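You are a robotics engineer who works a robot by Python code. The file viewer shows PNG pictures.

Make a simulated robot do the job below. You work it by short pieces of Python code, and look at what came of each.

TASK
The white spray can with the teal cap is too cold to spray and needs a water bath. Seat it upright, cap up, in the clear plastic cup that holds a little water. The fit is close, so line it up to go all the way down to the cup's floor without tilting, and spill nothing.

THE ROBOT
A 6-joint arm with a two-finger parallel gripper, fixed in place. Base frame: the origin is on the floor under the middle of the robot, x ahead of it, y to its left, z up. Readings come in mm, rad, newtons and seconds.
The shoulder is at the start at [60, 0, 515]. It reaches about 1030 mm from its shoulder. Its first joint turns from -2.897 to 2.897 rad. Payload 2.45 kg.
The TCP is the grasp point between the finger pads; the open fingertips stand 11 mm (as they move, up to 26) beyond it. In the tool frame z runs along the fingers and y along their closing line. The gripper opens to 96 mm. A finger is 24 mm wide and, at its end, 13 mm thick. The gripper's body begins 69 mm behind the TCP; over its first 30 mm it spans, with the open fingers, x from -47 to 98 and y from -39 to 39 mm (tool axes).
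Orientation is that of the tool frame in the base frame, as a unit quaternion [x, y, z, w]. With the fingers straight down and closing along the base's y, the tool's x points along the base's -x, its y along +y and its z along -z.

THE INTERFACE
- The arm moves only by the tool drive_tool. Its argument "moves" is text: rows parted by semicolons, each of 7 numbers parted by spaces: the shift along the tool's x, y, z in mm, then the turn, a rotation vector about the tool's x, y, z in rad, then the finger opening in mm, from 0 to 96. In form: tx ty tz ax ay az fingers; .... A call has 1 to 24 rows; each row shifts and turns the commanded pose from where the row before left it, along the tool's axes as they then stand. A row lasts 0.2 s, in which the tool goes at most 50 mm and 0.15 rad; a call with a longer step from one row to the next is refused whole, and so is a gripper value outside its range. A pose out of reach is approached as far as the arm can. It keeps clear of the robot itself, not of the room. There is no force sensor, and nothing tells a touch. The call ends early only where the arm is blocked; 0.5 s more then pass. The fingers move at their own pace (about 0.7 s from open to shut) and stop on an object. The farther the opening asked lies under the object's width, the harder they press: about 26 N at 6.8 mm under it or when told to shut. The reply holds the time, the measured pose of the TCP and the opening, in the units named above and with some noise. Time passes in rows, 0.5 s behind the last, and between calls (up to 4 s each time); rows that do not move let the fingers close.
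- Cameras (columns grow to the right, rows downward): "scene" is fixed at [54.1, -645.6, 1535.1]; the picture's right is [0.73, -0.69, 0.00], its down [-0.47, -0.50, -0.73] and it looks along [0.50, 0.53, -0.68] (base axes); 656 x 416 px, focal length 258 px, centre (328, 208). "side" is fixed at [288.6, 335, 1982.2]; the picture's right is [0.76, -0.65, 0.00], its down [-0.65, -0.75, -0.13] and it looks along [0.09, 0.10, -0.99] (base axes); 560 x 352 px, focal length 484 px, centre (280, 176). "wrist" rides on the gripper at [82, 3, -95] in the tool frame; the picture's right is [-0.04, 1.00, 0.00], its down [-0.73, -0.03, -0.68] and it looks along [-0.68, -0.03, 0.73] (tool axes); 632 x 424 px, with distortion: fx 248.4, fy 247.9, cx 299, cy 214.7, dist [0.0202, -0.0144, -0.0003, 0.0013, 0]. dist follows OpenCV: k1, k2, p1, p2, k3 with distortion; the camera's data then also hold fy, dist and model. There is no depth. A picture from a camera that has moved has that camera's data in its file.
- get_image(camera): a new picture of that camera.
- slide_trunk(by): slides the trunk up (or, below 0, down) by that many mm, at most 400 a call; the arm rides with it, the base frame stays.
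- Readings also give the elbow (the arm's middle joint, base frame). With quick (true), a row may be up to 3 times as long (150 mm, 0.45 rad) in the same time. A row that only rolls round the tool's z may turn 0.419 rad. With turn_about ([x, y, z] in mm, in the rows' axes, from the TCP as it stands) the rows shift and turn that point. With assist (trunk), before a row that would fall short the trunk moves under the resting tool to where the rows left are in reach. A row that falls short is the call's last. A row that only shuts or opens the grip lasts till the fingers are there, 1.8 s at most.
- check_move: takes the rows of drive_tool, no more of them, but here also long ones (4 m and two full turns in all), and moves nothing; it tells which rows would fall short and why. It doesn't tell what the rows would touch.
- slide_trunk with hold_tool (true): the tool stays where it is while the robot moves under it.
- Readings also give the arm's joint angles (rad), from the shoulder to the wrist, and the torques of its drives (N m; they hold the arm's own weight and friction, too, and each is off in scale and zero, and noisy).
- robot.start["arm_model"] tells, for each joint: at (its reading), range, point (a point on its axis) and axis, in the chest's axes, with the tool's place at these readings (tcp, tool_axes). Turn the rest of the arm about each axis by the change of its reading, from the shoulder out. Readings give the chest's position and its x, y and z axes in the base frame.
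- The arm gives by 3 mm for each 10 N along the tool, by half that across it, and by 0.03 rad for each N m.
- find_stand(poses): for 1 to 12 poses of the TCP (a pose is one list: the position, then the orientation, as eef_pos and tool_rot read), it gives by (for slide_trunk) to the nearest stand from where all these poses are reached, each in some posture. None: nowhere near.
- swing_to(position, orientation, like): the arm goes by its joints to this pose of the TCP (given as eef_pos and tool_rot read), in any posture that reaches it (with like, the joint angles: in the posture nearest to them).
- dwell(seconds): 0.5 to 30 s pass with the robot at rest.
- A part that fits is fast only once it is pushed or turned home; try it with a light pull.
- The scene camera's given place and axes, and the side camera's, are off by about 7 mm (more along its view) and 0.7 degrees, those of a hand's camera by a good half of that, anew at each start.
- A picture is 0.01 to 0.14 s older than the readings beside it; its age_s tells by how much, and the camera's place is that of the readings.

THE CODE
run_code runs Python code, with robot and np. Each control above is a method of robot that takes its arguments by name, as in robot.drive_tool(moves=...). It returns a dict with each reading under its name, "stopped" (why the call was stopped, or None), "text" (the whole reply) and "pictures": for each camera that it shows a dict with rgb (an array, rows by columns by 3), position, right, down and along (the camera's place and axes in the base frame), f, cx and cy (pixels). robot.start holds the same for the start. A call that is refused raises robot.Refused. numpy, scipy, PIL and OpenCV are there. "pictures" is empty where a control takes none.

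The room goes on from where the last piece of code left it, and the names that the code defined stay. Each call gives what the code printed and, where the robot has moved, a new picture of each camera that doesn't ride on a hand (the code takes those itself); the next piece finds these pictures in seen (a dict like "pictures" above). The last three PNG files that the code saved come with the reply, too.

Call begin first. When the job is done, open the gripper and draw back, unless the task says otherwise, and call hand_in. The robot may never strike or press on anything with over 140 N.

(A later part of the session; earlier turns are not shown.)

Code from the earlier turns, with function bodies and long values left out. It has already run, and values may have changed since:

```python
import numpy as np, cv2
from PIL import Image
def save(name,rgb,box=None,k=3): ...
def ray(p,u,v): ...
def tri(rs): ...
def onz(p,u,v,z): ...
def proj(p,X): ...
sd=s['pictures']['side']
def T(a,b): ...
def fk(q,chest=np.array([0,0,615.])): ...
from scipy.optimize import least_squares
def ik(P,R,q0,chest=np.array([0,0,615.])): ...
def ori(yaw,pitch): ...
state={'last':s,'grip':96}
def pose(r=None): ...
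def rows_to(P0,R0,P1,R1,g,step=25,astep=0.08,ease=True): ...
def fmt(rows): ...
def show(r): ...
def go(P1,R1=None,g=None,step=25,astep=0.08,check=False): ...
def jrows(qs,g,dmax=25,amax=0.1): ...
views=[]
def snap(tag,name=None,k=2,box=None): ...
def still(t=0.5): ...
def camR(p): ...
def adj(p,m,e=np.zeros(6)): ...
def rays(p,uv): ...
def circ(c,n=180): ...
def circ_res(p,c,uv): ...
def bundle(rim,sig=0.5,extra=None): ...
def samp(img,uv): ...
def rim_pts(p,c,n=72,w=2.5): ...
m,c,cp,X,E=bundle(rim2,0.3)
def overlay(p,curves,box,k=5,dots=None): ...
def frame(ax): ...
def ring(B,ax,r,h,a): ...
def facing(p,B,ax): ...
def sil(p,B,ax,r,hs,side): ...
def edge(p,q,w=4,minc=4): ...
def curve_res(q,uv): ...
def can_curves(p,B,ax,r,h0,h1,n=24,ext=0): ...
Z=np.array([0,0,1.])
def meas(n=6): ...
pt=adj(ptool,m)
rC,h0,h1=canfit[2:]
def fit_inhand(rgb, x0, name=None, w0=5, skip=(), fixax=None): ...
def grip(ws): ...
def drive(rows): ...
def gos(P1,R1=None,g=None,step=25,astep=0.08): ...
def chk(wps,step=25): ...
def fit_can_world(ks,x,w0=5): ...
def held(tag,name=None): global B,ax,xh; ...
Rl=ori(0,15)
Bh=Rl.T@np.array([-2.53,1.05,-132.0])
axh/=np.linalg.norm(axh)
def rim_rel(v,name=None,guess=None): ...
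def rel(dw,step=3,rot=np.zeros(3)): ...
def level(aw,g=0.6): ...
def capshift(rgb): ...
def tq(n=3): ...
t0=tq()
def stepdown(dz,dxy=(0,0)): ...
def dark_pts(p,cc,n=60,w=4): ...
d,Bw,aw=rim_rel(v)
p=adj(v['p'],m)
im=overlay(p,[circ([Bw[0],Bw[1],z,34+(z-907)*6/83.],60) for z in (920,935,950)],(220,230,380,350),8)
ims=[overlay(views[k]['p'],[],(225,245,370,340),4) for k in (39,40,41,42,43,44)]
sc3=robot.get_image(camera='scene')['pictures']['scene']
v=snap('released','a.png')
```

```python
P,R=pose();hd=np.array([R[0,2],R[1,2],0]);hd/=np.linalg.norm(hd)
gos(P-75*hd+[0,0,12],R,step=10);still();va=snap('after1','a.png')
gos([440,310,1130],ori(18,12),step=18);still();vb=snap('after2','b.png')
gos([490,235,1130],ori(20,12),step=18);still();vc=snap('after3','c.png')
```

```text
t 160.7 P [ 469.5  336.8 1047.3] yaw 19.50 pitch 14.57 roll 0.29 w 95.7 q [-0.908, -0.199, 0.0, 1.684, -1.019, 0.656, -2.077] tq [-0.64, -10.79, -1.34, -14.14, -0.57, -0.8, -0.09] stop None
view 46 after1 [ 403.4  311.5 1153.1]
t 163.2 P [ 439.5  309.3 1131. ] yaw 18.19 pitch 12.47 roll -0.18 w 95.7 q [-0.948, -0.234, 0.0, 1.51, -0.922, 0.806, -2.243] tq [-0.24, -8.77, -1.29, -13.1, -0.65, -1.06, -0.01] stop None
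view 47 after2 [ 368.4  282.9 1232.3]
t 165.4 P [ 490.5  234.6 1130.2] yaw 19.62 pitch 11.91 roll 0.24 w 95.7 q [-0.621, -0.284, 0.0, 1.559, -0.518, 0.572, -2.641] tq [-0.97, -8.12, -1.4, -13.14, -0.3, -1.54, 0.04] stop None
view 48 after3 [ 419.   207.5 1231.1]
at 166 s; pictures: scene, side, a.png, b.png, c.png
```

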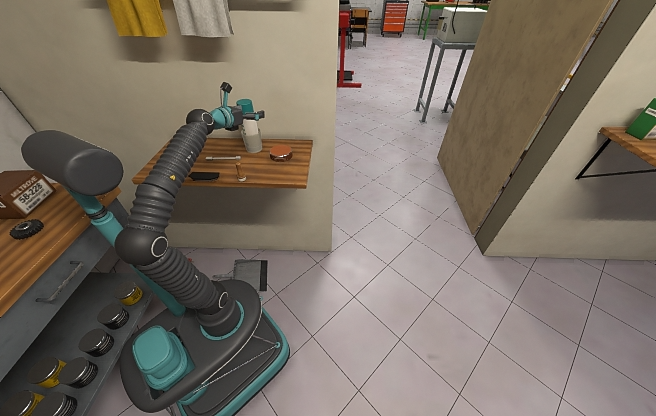

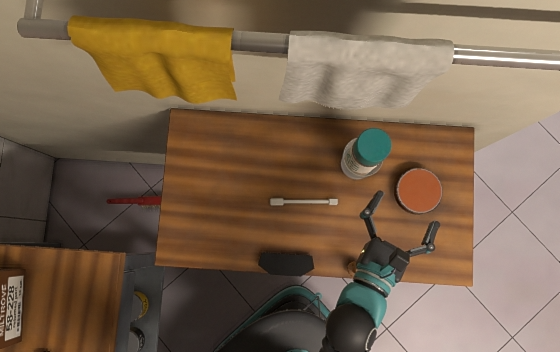

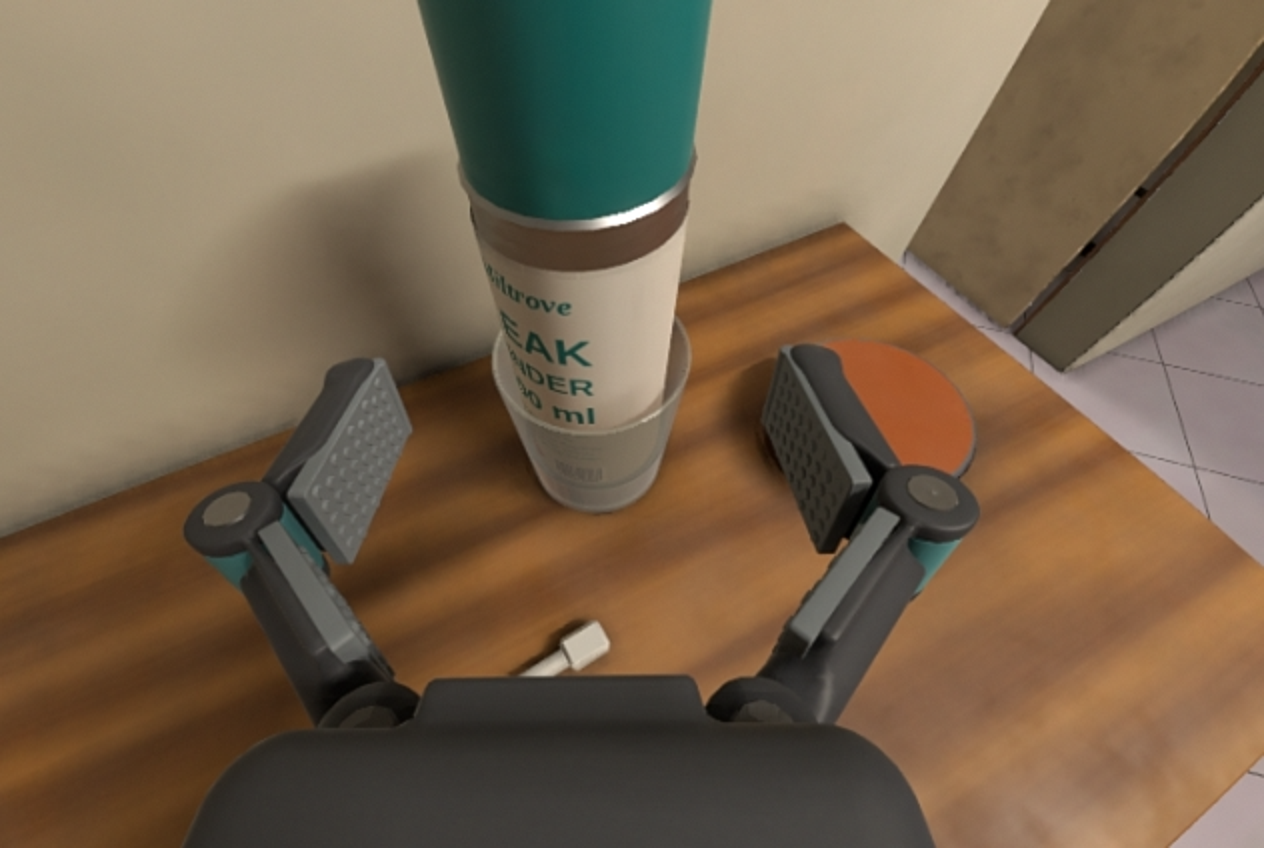

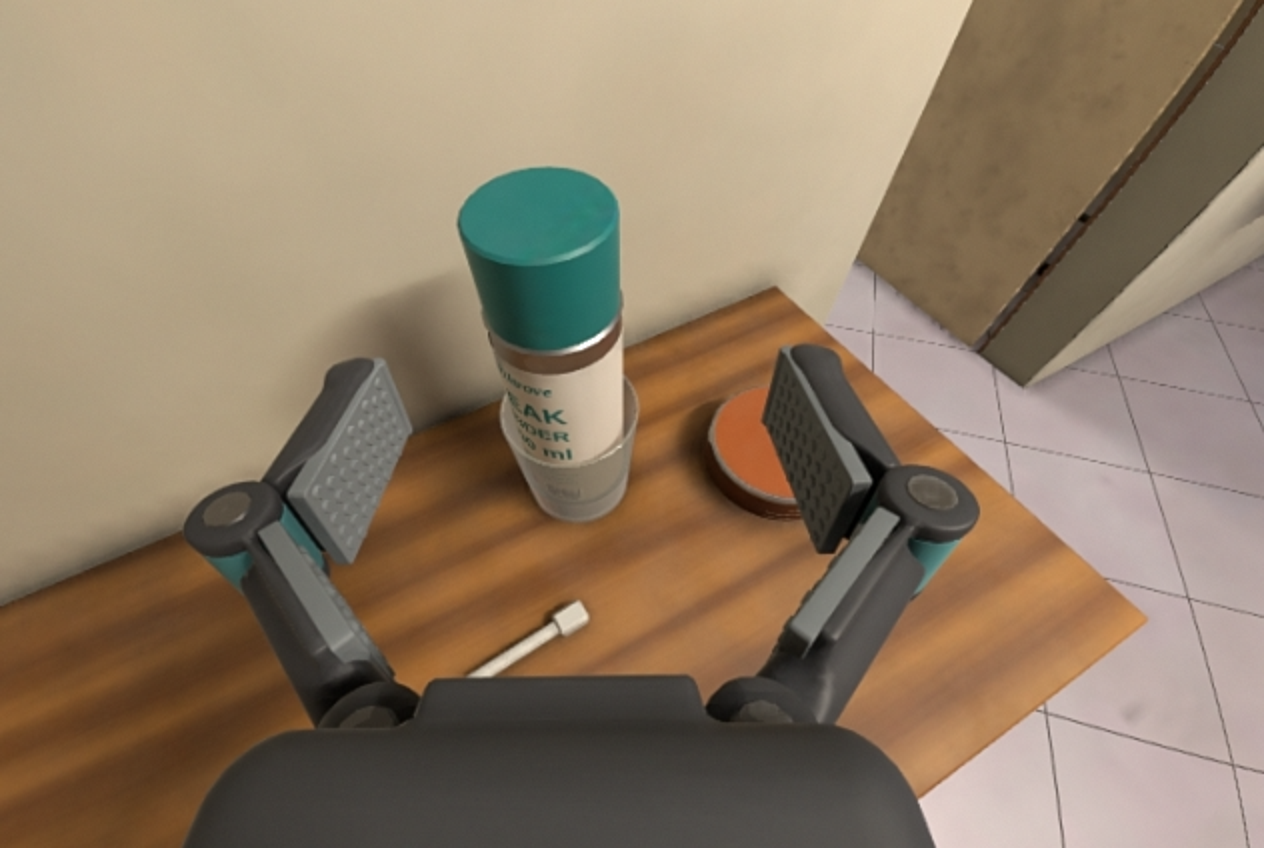

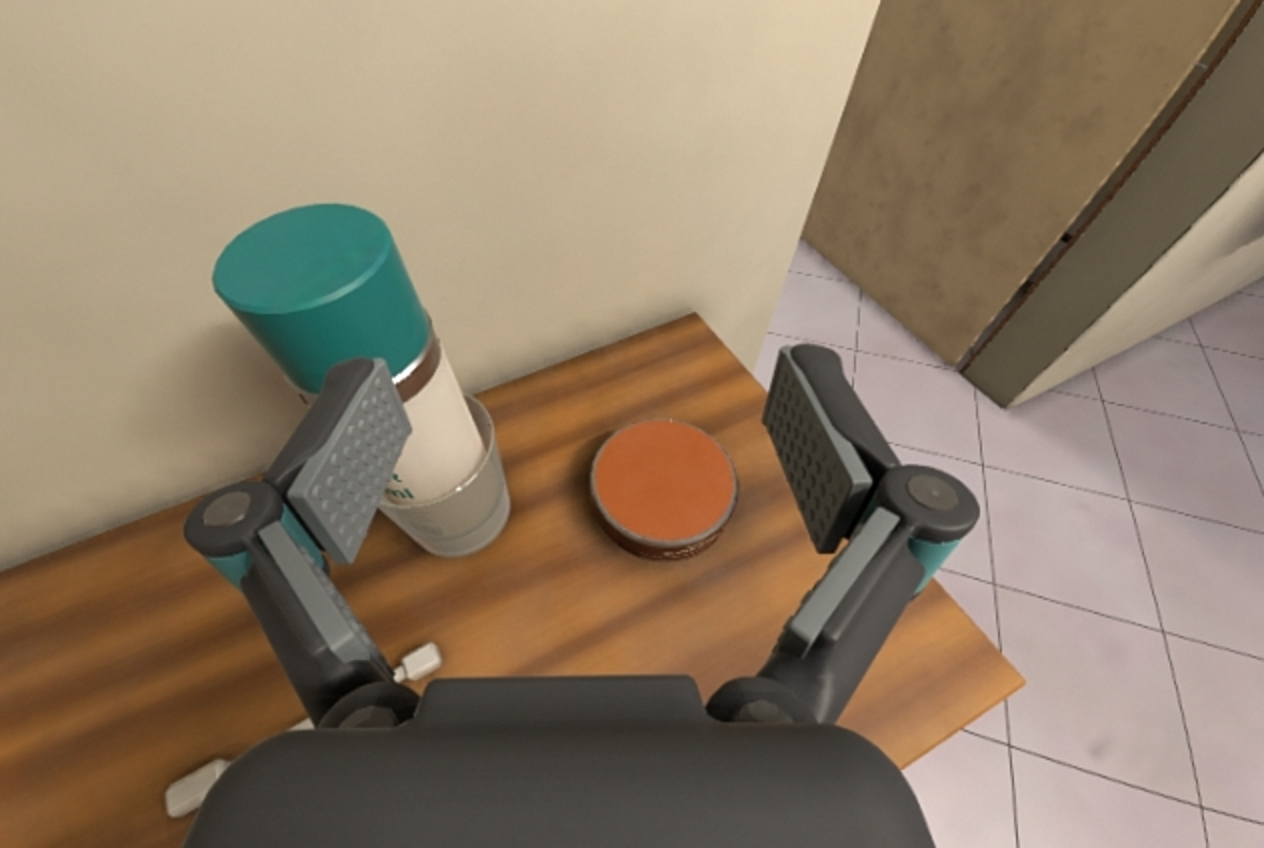

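```python
ob={47:np.array([(550,167),(458,222),(620,208),(530,265)])/2,48:np.array([(335,204),(213,276),(391,240),(270,313)])/2}
pp={k:adj(views[k]['p'],m) for k in (46,47,48)}
o=least_squares(lambda x:np.concatenate([circ_res(pp[k],np.r_[x,31.5],ob[k]) for k in ob]),[537,362,1120]);print('cap top',o.x,o.fun)
print('tilt deg vs cup axis',np.degrees(np.hypot(*(o.x[:2]-c[:2]))/214),'base z',o.x[2]-213.8)
for k in (46,47):
    p=pp[k];uv=edge(p,proj(p,can_curves(p,np.array([c[0],c[1],906.5]),Z,rC,h0,h1)['top']),4)
    o2=least_squares(lambda z:circ_res(p,[c[0],c[1],z[0],rC],uv),[1061.]);print(k,'base z from label',o2.x-h1)
now=robot.get_image(camera='side')['pictures']['side']['rgb']
im=np.vstack([sd['rgb'][90:300,140:490],now[90:300,140:490]]);save('a.png',im,None,3)
im=overlay(pp[46],[circ([c[0],c[1],z,34.5],60) for z in (906.5,)],(235,150,360,270),9);Image.fromarray(im).save('b.png')
```

```text
cap top [ 534.97  360.82 1120.5 ] [ 0.21  0.68 -0.05 -1.55 -1.12  0.32  1.02  0.75]
tilt deg vs cup axis 0.733998102743277 base z 906.6979708374804
46 base z from label [905.49]
47 base z from label [903.36]
at 166 s; pictures: a.png, b.png
```

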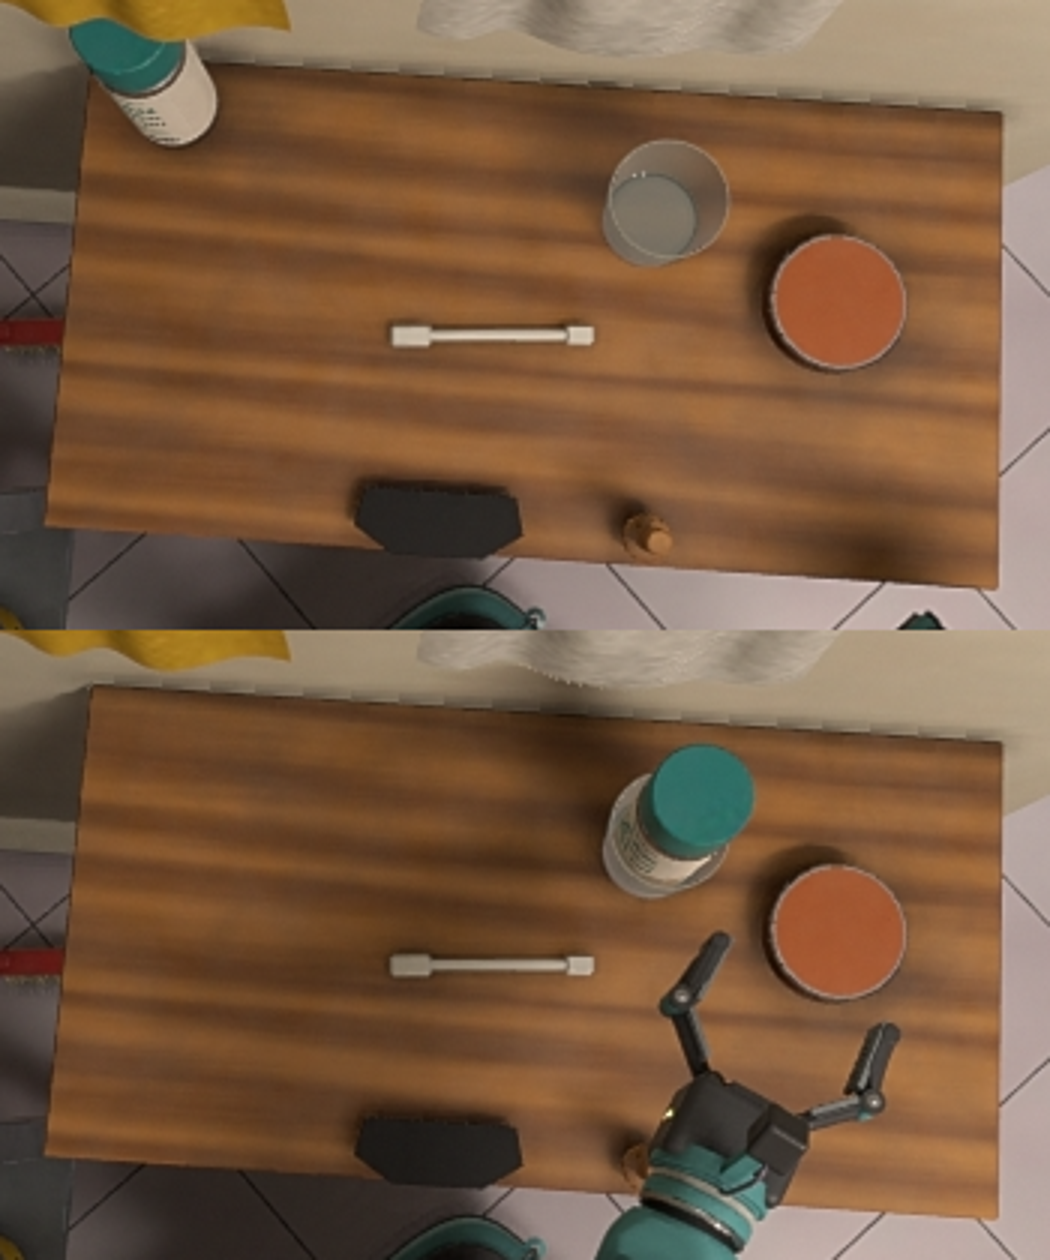

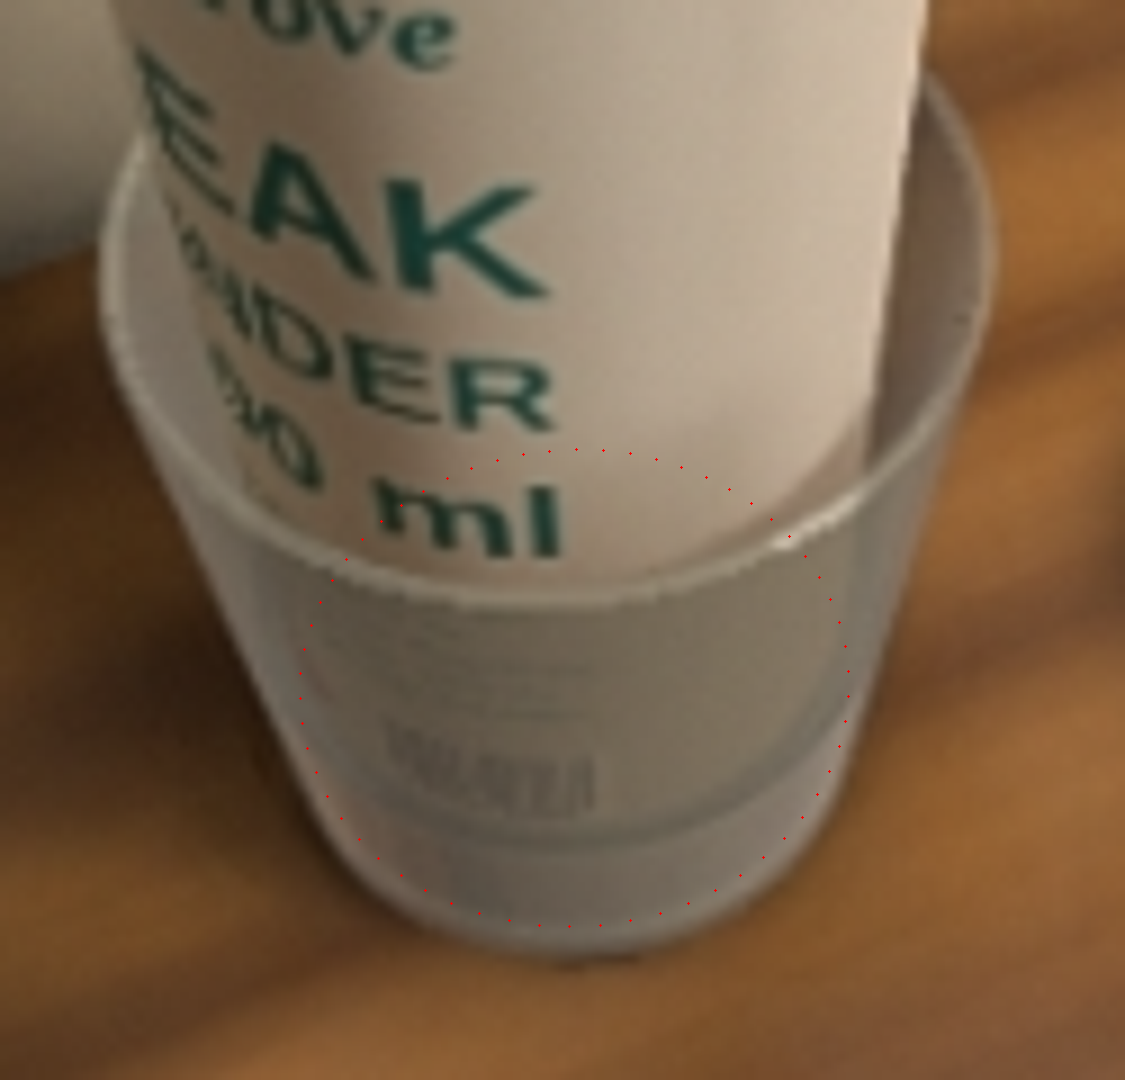

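```python
ims=[]
for k in [3,4,5,10,20,27,28,46,48]:
    p=adj(views[k]['p'],m,E[k] if k<len(E) else np.zeros(6));u=proj(p,[c[0],c[1],905])[0].astype(int)
    u[0]=min(u[0],632-40)
    box=(u[0]-40,u[1]-32,u[0]+40,u[1]+40)
    im=overlay(p,[],box,6).astype(float)
    g=cv2.GaussianBlur(im[...,2],(0,0),2);ctr=g[200:330,170:310];lo=np.median(ctr)
    ims.append(np.clip((g-lo)*5+128,0,255).astype(np.uint8))
Image.fromarray(np.vstack([np.hstack(ims[:3]),np.hstack(ims[3:6]),np.hstack(ims[6:])])).save('a.png')
```

```text
at 166 s; pictures: a.png
```

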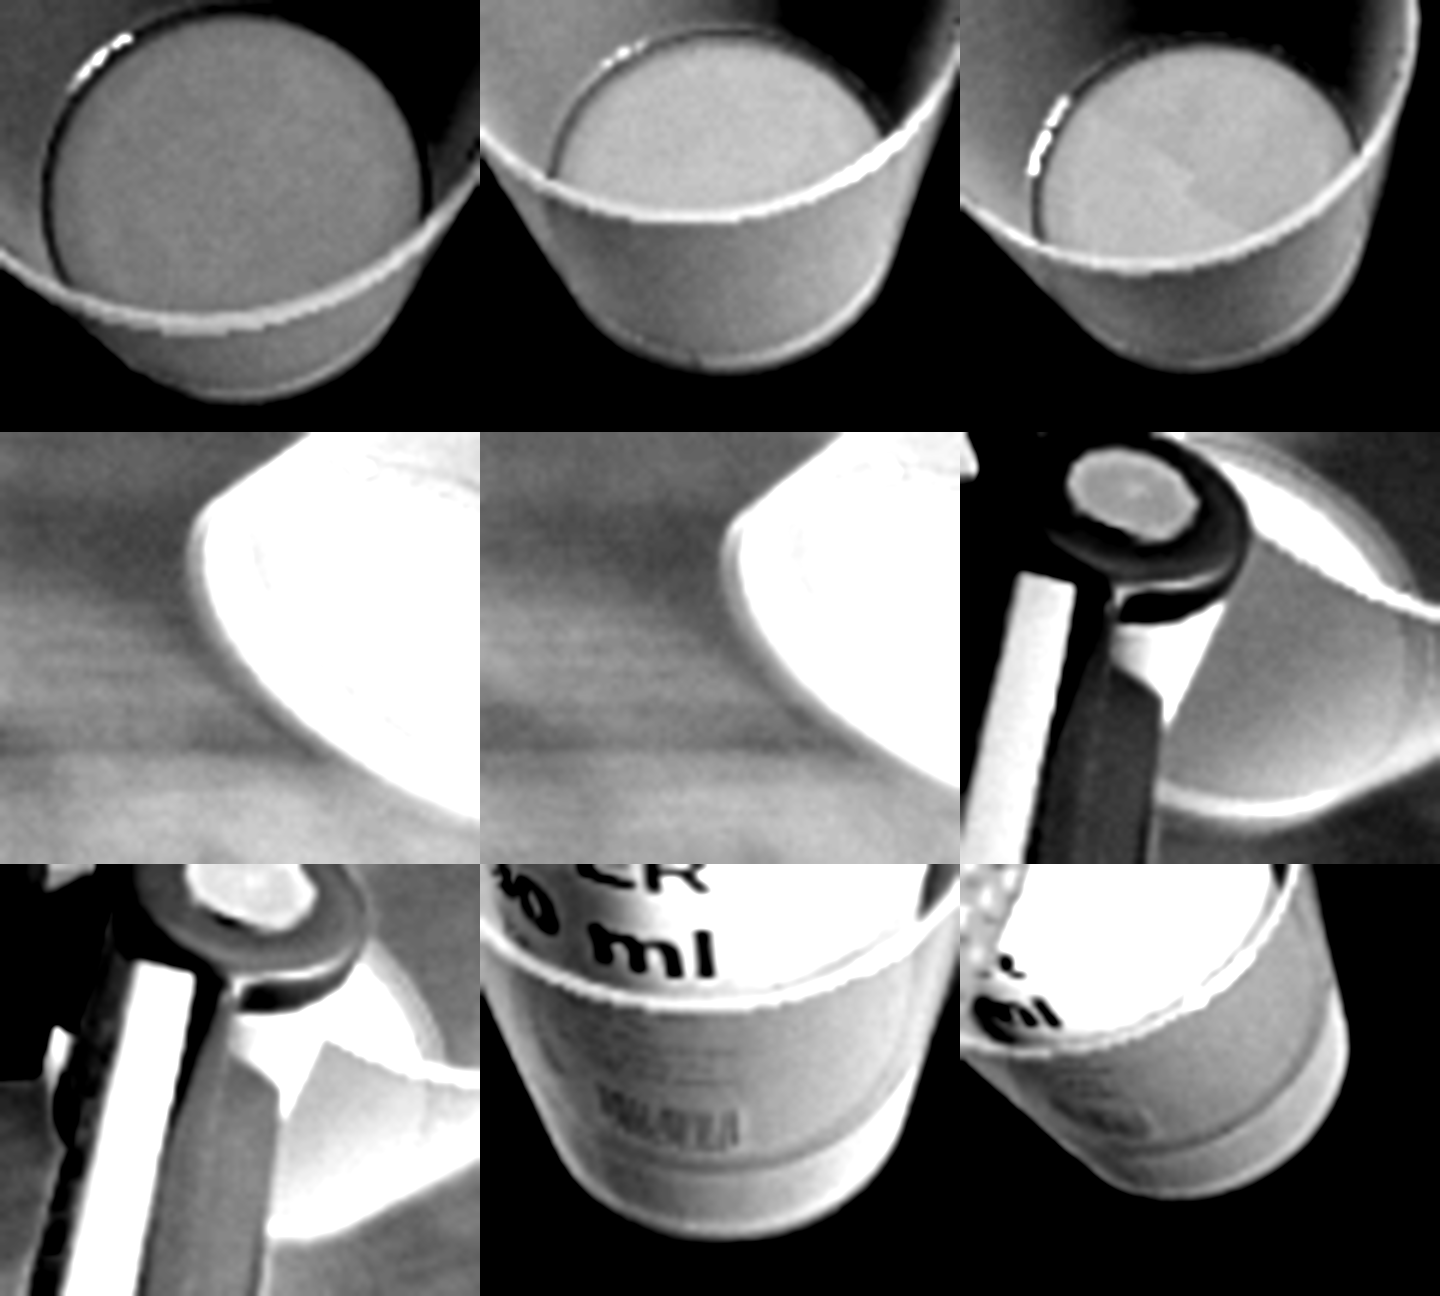

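```python
gos([425,320,1140],ori(15,12),step=20)
gos([405,420,1135],ori(5,12),step=20);still();snap('after4','a.png')
gos([435,455,1130],ori(-12,12),step=20);still();snap('after5','b.png')
```

```text
t 167.8 P [ 423.3  320.3 1139.9] yaw 15.36 pitch 11.96 roll 0.02 w 95.7 q [-1.037, -0.213, 0.0, 1.471, -1.025, 0.918, -2.161] tq [-0.21, -9.33, -1.35, -12.95, -0.83, -0.95, -0.05] stop None
t 169.8 P [ 406.1  421.6 1134.4] yaw 4.91 pitch 12.10 roll -0.19 w 95.7 q [-1.257, 0.072, 0.0, 1.189, -1.234, 1.271, -1.97] tq [-0.54, -19.33, -1.32, -12.39, -1.26, -0.67, 0.02] stop None
view 49 after4 [ 331.2  411.5 1235.6]
t 172.0 P [ 435.2  452.3 1130. ] yaw -12.13 pitch 11.86 roll -0.28 w 95.7 q [-1.255, 0.367, 0.0, 0.801, -1.339, 1.555, -1.981] tq [-1.01, -27.46, -1.37, -11.13, -1.3, -0.86, 0.02] stop None
view 50 after5 [ 358.7  467.2 1230.5]
at 172 s; pictures: scene, side, a.png, b.png
```

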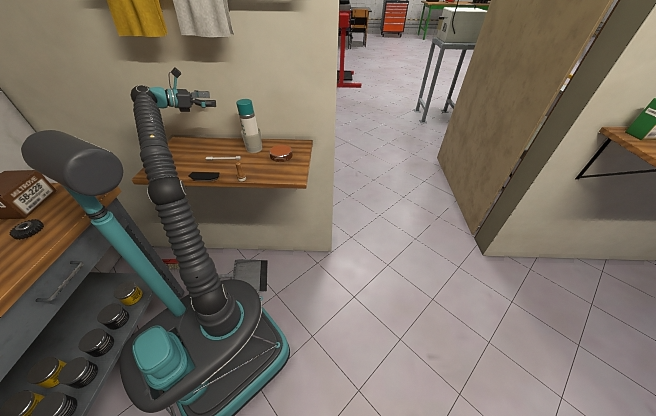

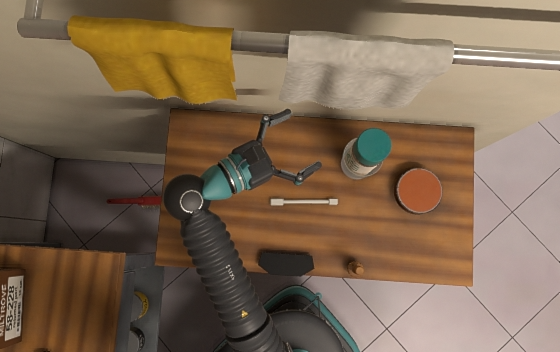

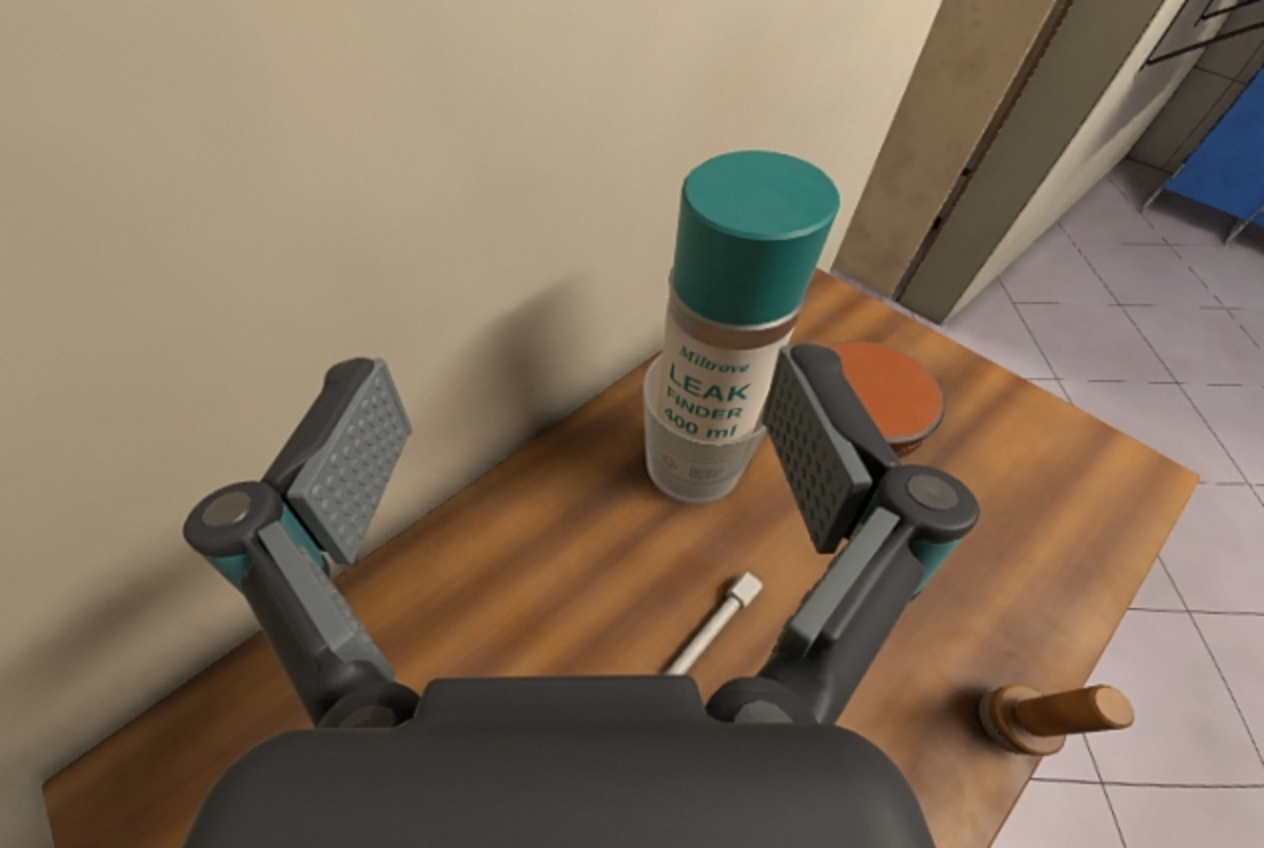

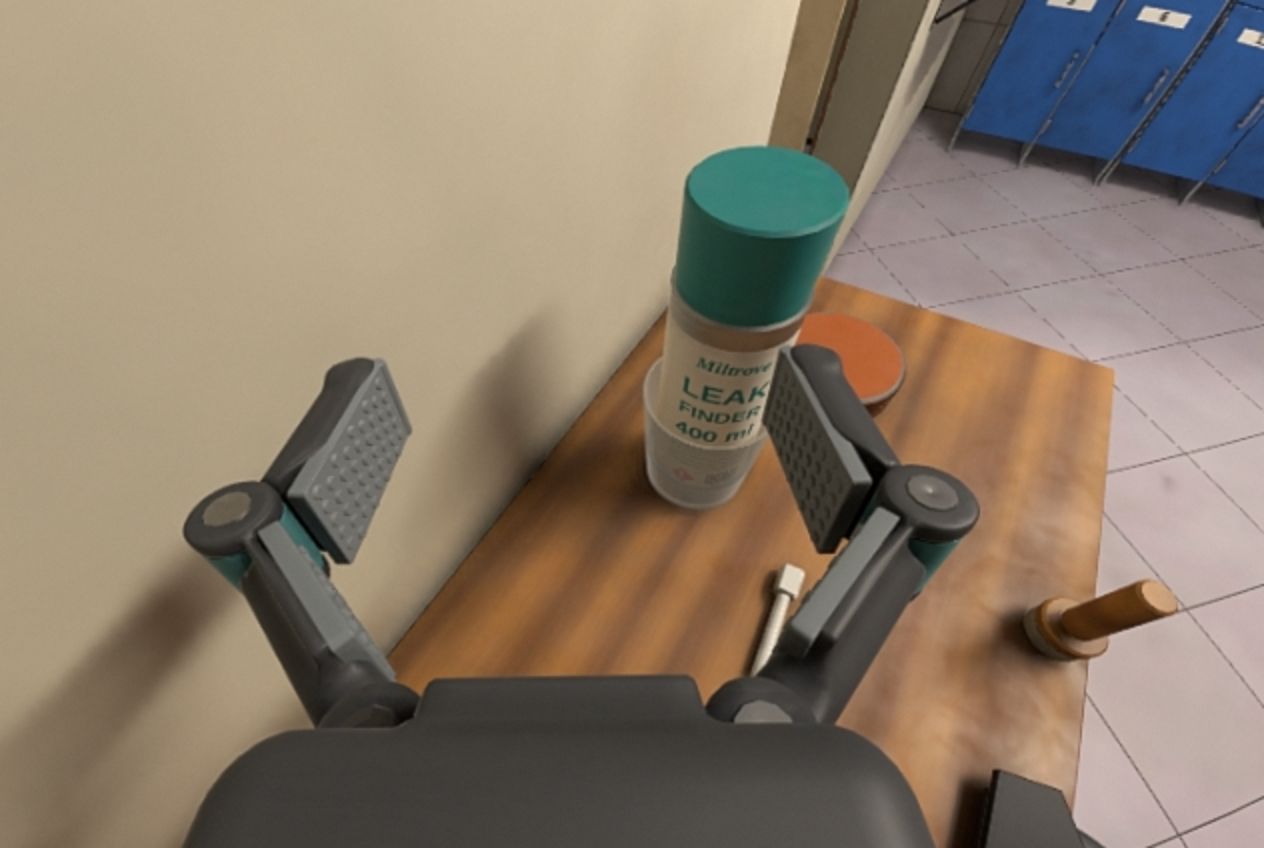

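```python
mask=np.zeros((424,632),np.uint8)
cv2.fillPoly(mask,[(np.array([(325,362),(385,352),(420,430),(350,570),(420,680),(300,730),(178,530)])/2).astype(np.int32),(np.array([(778,338),(845,342),(985,510),(840,730),(705,690),(815,558),(755,420)])/2).astype(np.int32)],1)
mask=cv2.dilate(mask,np.ones((5,5)))
def keep(uv): 
    if len(uv)==0: return uv
    return uv[mask[np.clip(uv[:,1].astype(int),0,423),np.clip(uv[:,0].astype(int),0,631)]==0]
def model(p,Bc,ax,cc,g,incup,n=20,ext=0):
    rcap,rtop,htop,rb=g
    a0,D=facing(p,Bc,ax);u=np.linspace(-1-ext,1+ext,n)
    hs=lambda a,b:(a+b)/2+u*(b-a)/2
    M={'capL':sil(p,Bc,ax,rcap,hs(178,205),-1),'capR':sil(p,Bc,ax,rcap,hs(178,205),1),
       'far':ring(Bc,ax,rtop,htop,a0+np.pi+u*1.0),'top':ring(Bc,ax,rC,h1,a0+u*1.0),
       'L':sil(p,Bc,ax,rC,hs(112 if incup else 30,148),-1),'R':sil(p,Bc,ax,rC,hs(112 if incup else 30,148),1)}
    if incup:
        C0=np.r_[cc,900];a1,_=facing(p,C0,Z)
        M['base']=ring(C0,Z,rb,1,a1+u*1.0);M['rim']=ring(C0,Z,c[3],c[2]-900,a1+u*1.5)
    else: M['bot']=ring(Bc,ax,rC,h0,a0+u*1.0)
    return M
kin=[46,47,48,49,50];ksh={8:0,9:0,10:0,11:0,16:1,18:1,19:1,20:1};allk=kin+list(ksh)
def un(x): return x[:3],np.r_[x[3:5],1],x[5:7],x[7:11],x[11:15].reshape(2,2),x[15:].reshape(-1,6)
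x=np.r_[c[0],c[1],906,0,0,c[0],c[1],31.8,31,213.8,35.3,326,665,269.3,595,np.zeros(6*len(allk))]
def models(x,n,ext):
    Bc,ax,cc,g,sh,Ee=un(x);out={}
    for i,k in enumerate(allk):
        p=adj(views[k]['p'],m,Ee[i])
        out[k]=(p,model(p,Bc,ax,cc,g,True,n,ext) if k in kin else model(p,np.r_[sh[ksh[k]],900],Z,cc,g,False,n,ext))
    return out
for it in range(3):
    ob={}
    for k,(p,M) in models(x,16,0).items():
        for n_,C in M.items():
            q=proj(p,C)
            if q[:,1].min()<6: continue
            if n_=='rim':
                uv=rim_pts(p,np.r_[x[5:7],c[2:]],n=72,w=2.5)
                uv=uv[np.linalg.norm(uv[:,None]-proj(p,models(x,60,0)[k][1]['rim'])[None],axis=2).min(1)<3]
            else: uv=edge(p,q,4 if it==0 else 2)
            ob[k,n_]=keep(uv)
    def f(x):
        Ee=un(x)[5];r=[(Ee[:,:3]/.8).ravel(),(Ee[:,3:]/.002).ravel()]
        for k,(p,M) in models(x,30,.2).items():
            r+=[curve_res(proj(p,C),ob[k,n_])/.6 for n_,C in M.items() if (k,n_) in ob]
        return np.concatenate(r)
    o=least_squares(f,x,loss='soft_l1',x_scale='jac',max_nfev=12);x=o.x
    sg=np.sqrt(np.diag(np.linalg.inv(o.jac.T@o.jac)))
    print('base',x[:3],sg[:3],'tilt',np.degrees(x[3:5]),np.degrees(sg[3:5]),'cup',x[5:7],'g',x[7:11],'rms',np.std(o.fun))
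Mo=models(x,20,0);ims=[]
for k in (47,48,49,50):
    p,M=Mo[k];u=proj(p,[c[0],c[1],1040])[0].astype(int);ims.append(overlay(p,list(M.values()),(u[0]-65,u[1]-100,u[0]+65,u[1]+100),3))
Image.fromarray(np.hstack(ims)).save('a.png')
```

```text
base [538.85 361.76 907.02] [0.85 0.76 0.42] tilt [-0.82 -0.14] [0.22 0.14] cup [538.3  361.01] g [ 31.45  29.9  215.16  35.39] rms 0.9473763924893672
base [538.64 361.61 906.98] [0.85 0.75 0.41] tilt [-0.8  -0.08] [0.22 0.13] cup [538.18 361.02] g [ 31.42  29.84 215.1   35.38] rms 0.5700700301752141
base [538.6  361.6  906.95] [0.85 0.75 0.4 ] tilt [-0.78 -0.08] [0.22 0.14] cup [538.16 361.01] g [ 31.42  29.86 215.08  35.36] rms 0.5542732108950569
at 172 s; pictures: a.png
```

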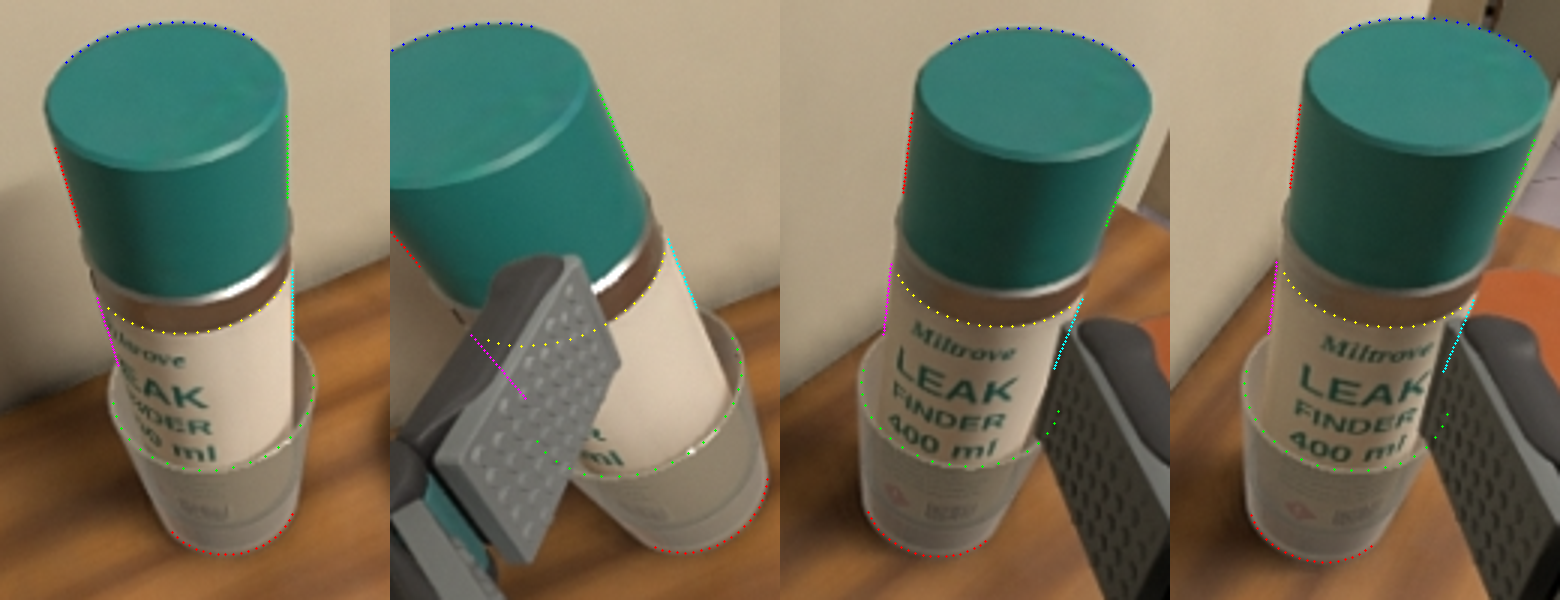

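```python
xfit=x.copy()
for nm,q in [('shelf grasp',[-1.431,0.063,0,1.45,-1.073,0.703,-2.002]),('40',[-0.808,-0.047,0,1.555,-0.958,0.56,-2.142]),('41',[-0.808,-0.047,0,1.557,-0.962,0.559,-2.136]),('42',[-0.808,-0.049,0,1.566,-0.976,0.553,-2.121]),('43',[-0.808,-0.049,0,1.566,-0.976,0.555,-2.122]),('45',[-0.808,-0.049,0,1.569,-0.977,0.555,-2.119])]:
    P,R,_=fk(np.array(q),np.array([0.7,-0.4,616.4]));print(nm,P,'pitch %.2f roll %.2f'%(-np.degrees(np.arcsin(R[2,2])),np.degrees(np.arcsin(R[2,1]))))
d20=np.array([np.cos(np.radians(20)),np.sin(np.radians(20)),0]);l20=np.array([-d20[1],d20[0],0])
axw=np.r_[xfit[3:5],1];G=xfit[:3]+132*axw+2.7*d20-0.8*l20;print(G)
gos([420,400,1135],ori(8,13),step=20)
gos([455,332,1120],ori(20,14.4),step=20)
gos(G-75*d20+[0,0,3],ori(20,14.4),step=15)
gos(G-20*d20,ori(20,14.4),step=10);still();snap('regrasp approach','a.png')
```

```text
shelf grasp [ 271.73  595.89 1032.85] pitch 15.31 roll 0.14
40 [ 539.91  361.53 1042.26] pitch 14.58 roll 0.25
41 [ 540.06  361.52 1041.61] pitch 14.55 roll 0.16
42 [ 539.92  361.38 1039.67] pitch 14.36 roll 0.15
43 [ 539.99  361.01 1039.44] pitch 14.42 roll 0.23
45 [ 540.05  360.97 1037.82] pitch 14.55 roll 0.19
[ 539.62  361.59 1038.95]
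t 174.3 P [ 419.6  401.4 1136.8] yaw 7.81 pitch 13.04 roll 0.24 w 95.7 q [-1.196, 0.016, 0.0, 1.241, -1.168, 1.178, -2.032] tq [-0.37, -16.82, -1.24, -12.89, -1.03, -0.71, -0.07] stop None
t 175.8 P [ 457.7  332.3 1119.7] yaw 19.94 pitch 14.20 roll 0.06 w 95.7 q [-0.925, -0.182, 0.0, 1.478, -0.857, 0.773, -2.293] tq [-0.77, -10.93, -1.48, -13.43, -0.71, -1.03, 0.03] stop None
t 177.7 P [ 466.7  334.9 1040.2] yaw 19.90 pitch 14.63 roll -0.25 w 95.7 q [-0.908, -0.211, 0.0, 1.712, -1.03, 0.642, -2.054] tq [-0.85, -10.87, -1.34, -14.15, -0.7, -0.9, -0.02] stop None
t 179.6 P [ 521.9  354.9 1039.7] yaw 20.51 pitch 14.57 roll 0.17 w 95.7 q [-0.824, -0.093, 0.0, 1.604, -0.969, 0.559, -2.131] tq [-0.19, -15.62, -1.37, -14.15, -0.6, -1.03, 0.0] stop None
view 51 regrasp approach [ 455.9  328.6 1143.6]
at 180 s; pictures: scene, side, a.png
```

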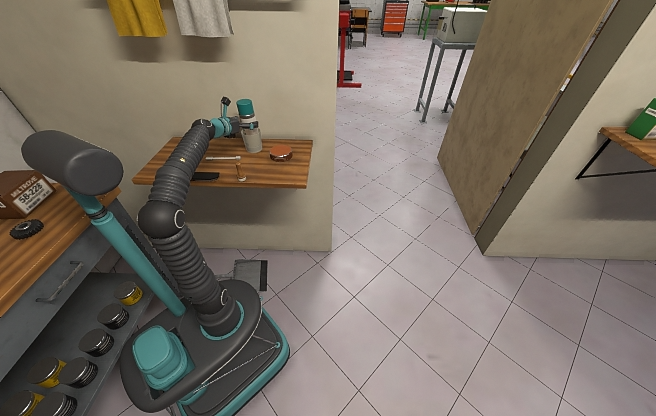

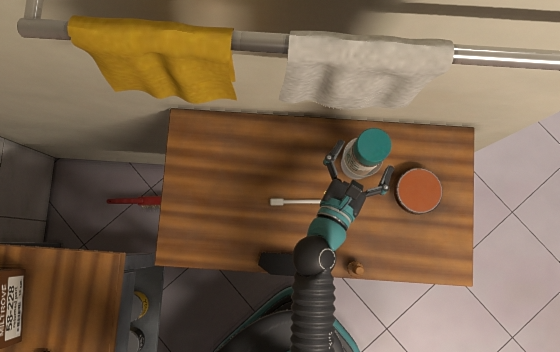

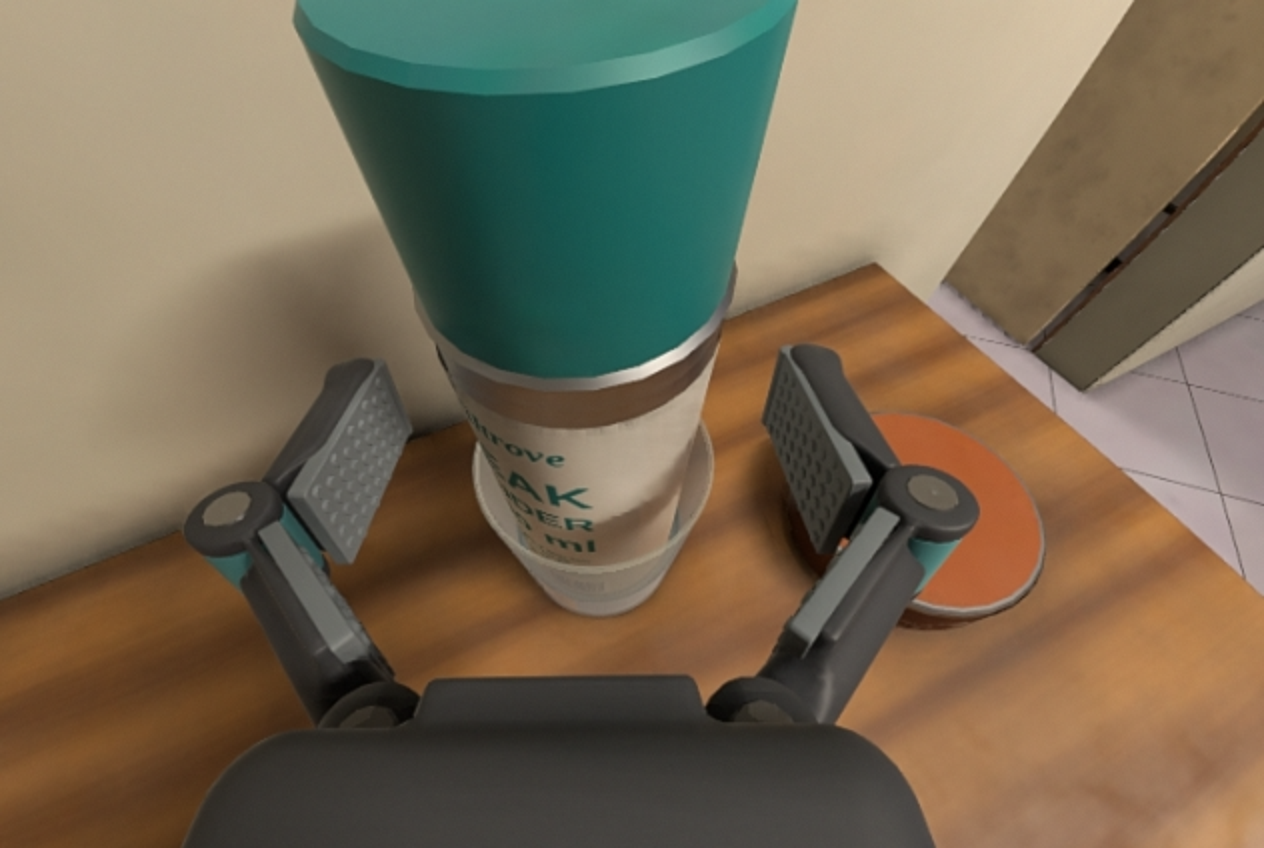

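```python
P,R=pose();rel(np.r_[(G-P)[:2],0],step=5)
v=snap('regrasp in','a.png');print(capshift(v['p']['rgb']))
def fit_pos(v):
    # can position in the level hand frame from cap and label-top edges, axis as in the first grip
    p=dict(pt);p['rgb']=v['p']['rgb'];g=xfit[7:11];y=Bh.copy()
    names=('capL','capR','top','L','R')
    for it in range(3):
        M=model(p,y,axh,None,g,False,24);ob={n_:edge(p,proj(p,M[n_]),7 if it==0 else 2.5) for n_ in ('capL','capR','top')}
        o=least_squares(lambda y:np.concatenate([curve_res(proj(p,model(p,y,axh,None,g,False,40,.2)[n_]),ob[n_]) for n_ in ob]),y,loss='soft_l1',f_scale=.5);y=o.x
    return Rl@y
print('before',fit_pos(views[38]),'released',fit_pos(views[45]),'now',fit_pos(v))
```

```text
t 181.4 P [ 539.3  362.1 1040.2] yaw 20.42 pitch 14.58 roll 0.26 w 95.7 q [-0.803, -0.051, 0.0, 1.56, -0.944, 0.543, -2.157] tq [-0.12, -16.19, -1.49, -14.31, -0.49, -1.07, -0.03] stop None
view 52 regrasp in [ 473.2  334.7 1143.5]
[(10, 10), (0, 3)]
before [  -3.82    0.86 -129.39] released [  -4.09    0.85 -127.66] now [  -3.58    0.81 -131.87]
at 182 s; pictures: scene, side, a.png
```

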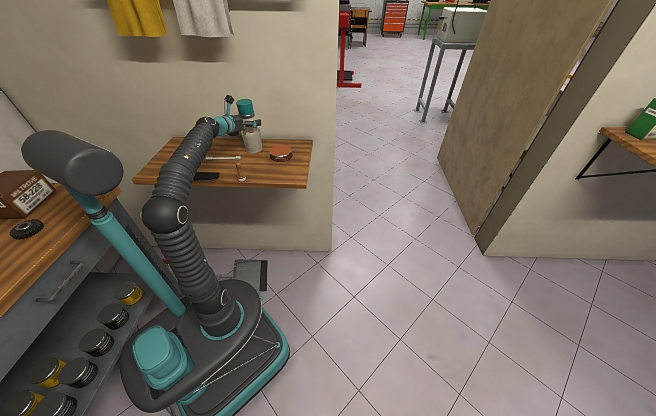

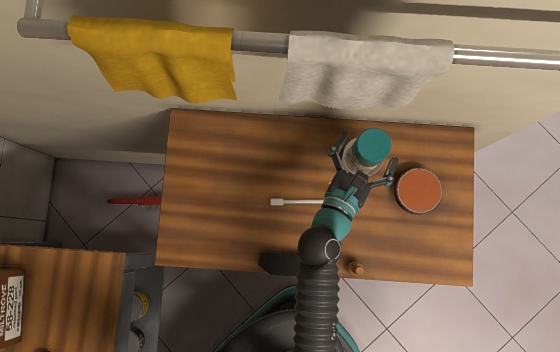

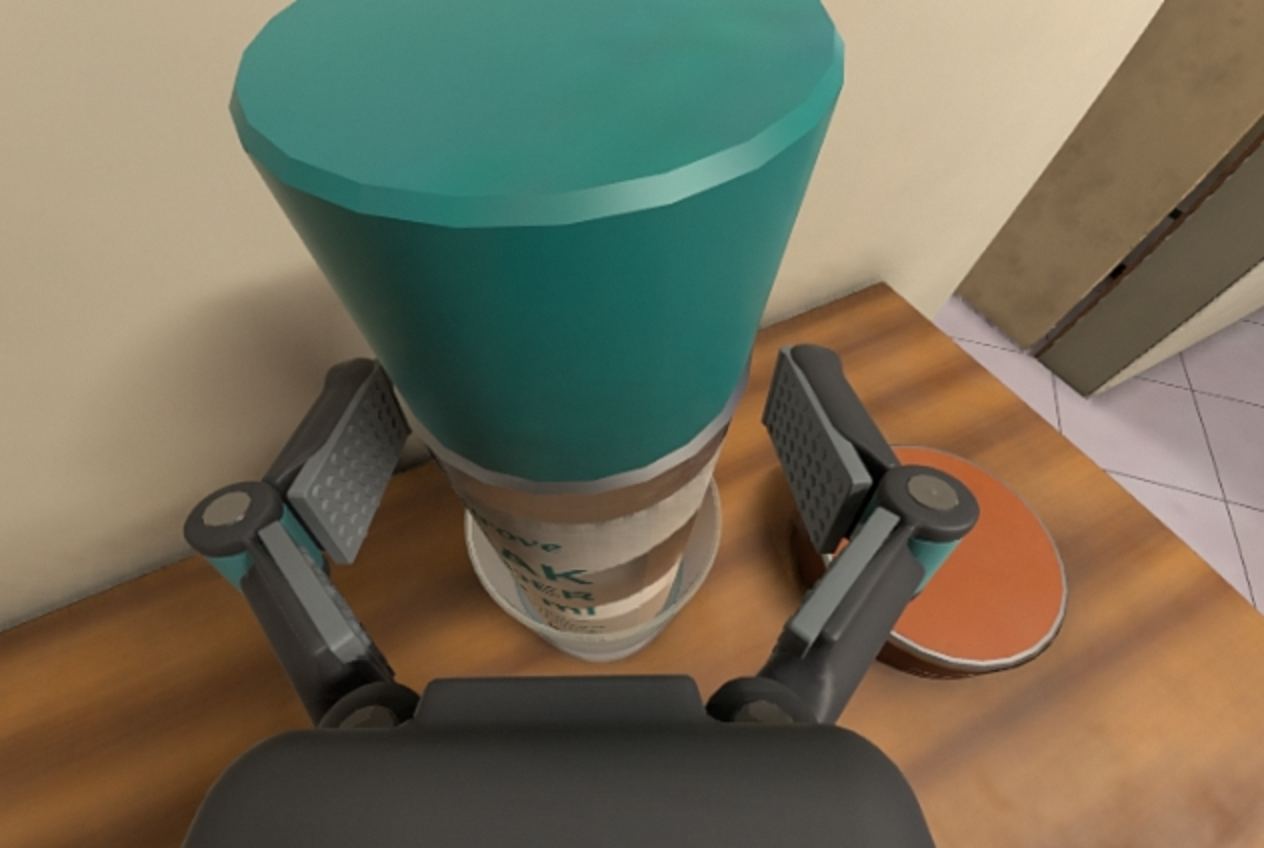

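```python
off=Rl@Bh-fit_pos(views[38])
def FKp():
    P,R,_=fk(np.array(state['last']['joint angles']),np.array([0.7,-0.4,616.4]));return P,R
def depth(v,label=''):
    Bl=fit_pos(v)+off
    p=dict(pt);p['rgb']=v['p']['rgb']
    P,R=FKp() if label!='old' else v['tool']
    # hand-centred frame with world axes
    q=dict(p);q['position']=R@p['position'];q['right'],q['down'],q['along']=(R@camR(p)).T
    Bw=R@(Rl.T@Bl);y=np.r_[c[:3]-P+[0.5,-0.8,1]]
    a0,_=facing(q,y,Z)
    for it in range(3):
        uv=rim_pts(q,np.r_[y,c[3]],n=160,w=3.5 if it==0 else 2)
        X=np.array([onz(q,*u,y[2]) for u in uv]);an=np.arctan2(X[:,1]-y[1],X[:,0]-y[0])
        uv=uv[(np.abs(np.angle(np.exp(1j*(an-a0))))<np.radians(85))]
        o=least_squares(lambda y:circ_res(q,np.r_[y,c[3]],uv),y,loss='soft_l1',f_scale=.3);y=o.x
    aw=R@axh
    print('   %s can in hand'%label,Bl,'| rim-base',y-Bw,'| FK base z %.1f rim z %.1f'%(P[2]+Bw[2],P[2]+y[2]),'tilt',np.degrees(aw[:2]),'rms %.2f'%np.std(o.fun))
    return y-Bw,aw
for k in (42,44,45): depth(views[k],'old')
depth(views[52],'open')
grip([84,76,72,68,64,58,45,20,0,0]);still(1);depth(snap('regripped'),'shut')
for i in range(2):
    rel([0,0,3.5],step=1);v=snap('test lift','a.png');depth(v,'lift');print('   tq',tq(2)-t0)
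```

```text
old can in hand [  -2.57    1.04 -132.05] | rim-base [-0.48 -0.88 85.07] | FK base z 906.9 rim z 992.0 tilt [-0.6  -0.08] rms 0.22
   old can in hand [  -2.58    1.05 -132.02] | rim-base [-0.32 -0.95 85.76] | FK base z 904.3 rim z 990.0 tilt [-0.59 -0.12] rms 0.36
   old can in hand [  -2.79    1.04 -130.27] | rim-base [-0.15 -0.76 85.47] | FK base z 906.1 rim z 991.6 tilt [-0.52  0.  ] rms 0.22
   open can in hand [  -2.29    0.99 -134.48] | rim-base [-0.28 -1.12 85.41] | FK base z 907.0 rim z 992.4 tilt [-0.56 -0.09] rms 0.22
t 184.9 P [ 538.9  362.3 1040.1] yaw 20.31 pitch 14.51 roll 0.36 w 63.9 q [-0.805, -0.051, 0.0, 1.56, -0.946, 0.545, -2.157] tq [-0.6, -16.06, -1.33, -13.86, -0.43, -0.97, 0.02] stop None
view 53 regripped [ 472.4  334.8 1145.1]
   shut can in hand [  -2.2     1.19 -134.44] | rim-base [ 0.03 -1.33 85.45] | FK base z 907.9 rim z 993.4 tilt [-0.62 -0.02] rms 0.21
t 187.0 P [ 539.1  361.5 1042.8] yaw 20.15 pitch 14.51 roll 0.38 w 63.9 q [-0.803, -0.049, 0.0, 1.55, -0.932, 0.548, -2.171] tq [-0.93, -19.68, -1.38, -16.95, -0.95, -1.49, 0.0] stop None
view 54 test lift [ 473.5  335.7 1146.7]
   lift can in hand [  -2.2     1.2  -134.57] | rim-base [ 0.11 -1.5  85.36] | FK base z 910.9 rim z 996.3 tilt [-0.6  -0.14] rms 0.22
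   tq [-0.15 -0.24  0.08 -0.6  -0.07 -0.11  0.01]
t 189.7 P [ 538.3  362.8 1045.1] yaw 20.24 pitch 14.50 roll 0.29 w 63.9 q [-0.803, -0.049, 0.0, 1.545, -0.925, 0.552, -2.182] tq [-0.26, -20.47, -1.38, -17.03, -0.86, -1.52, -0.07] stop None
view 55 test lift [ 473.6  335.6 1149.9]
   lift can in hand [  -2.19    1.2  -134.77] | rim-base [ 0.19 -1.21 85.12] | FK base z 912.2 rim z 997.3 tilt [-0.58  0.06] rms 0.25
   tq [-0.03 -0.42  0.16 -0.62 -0.06 -0.13  0.  ]
at 191 s; pictures: scene, side, a.png
```

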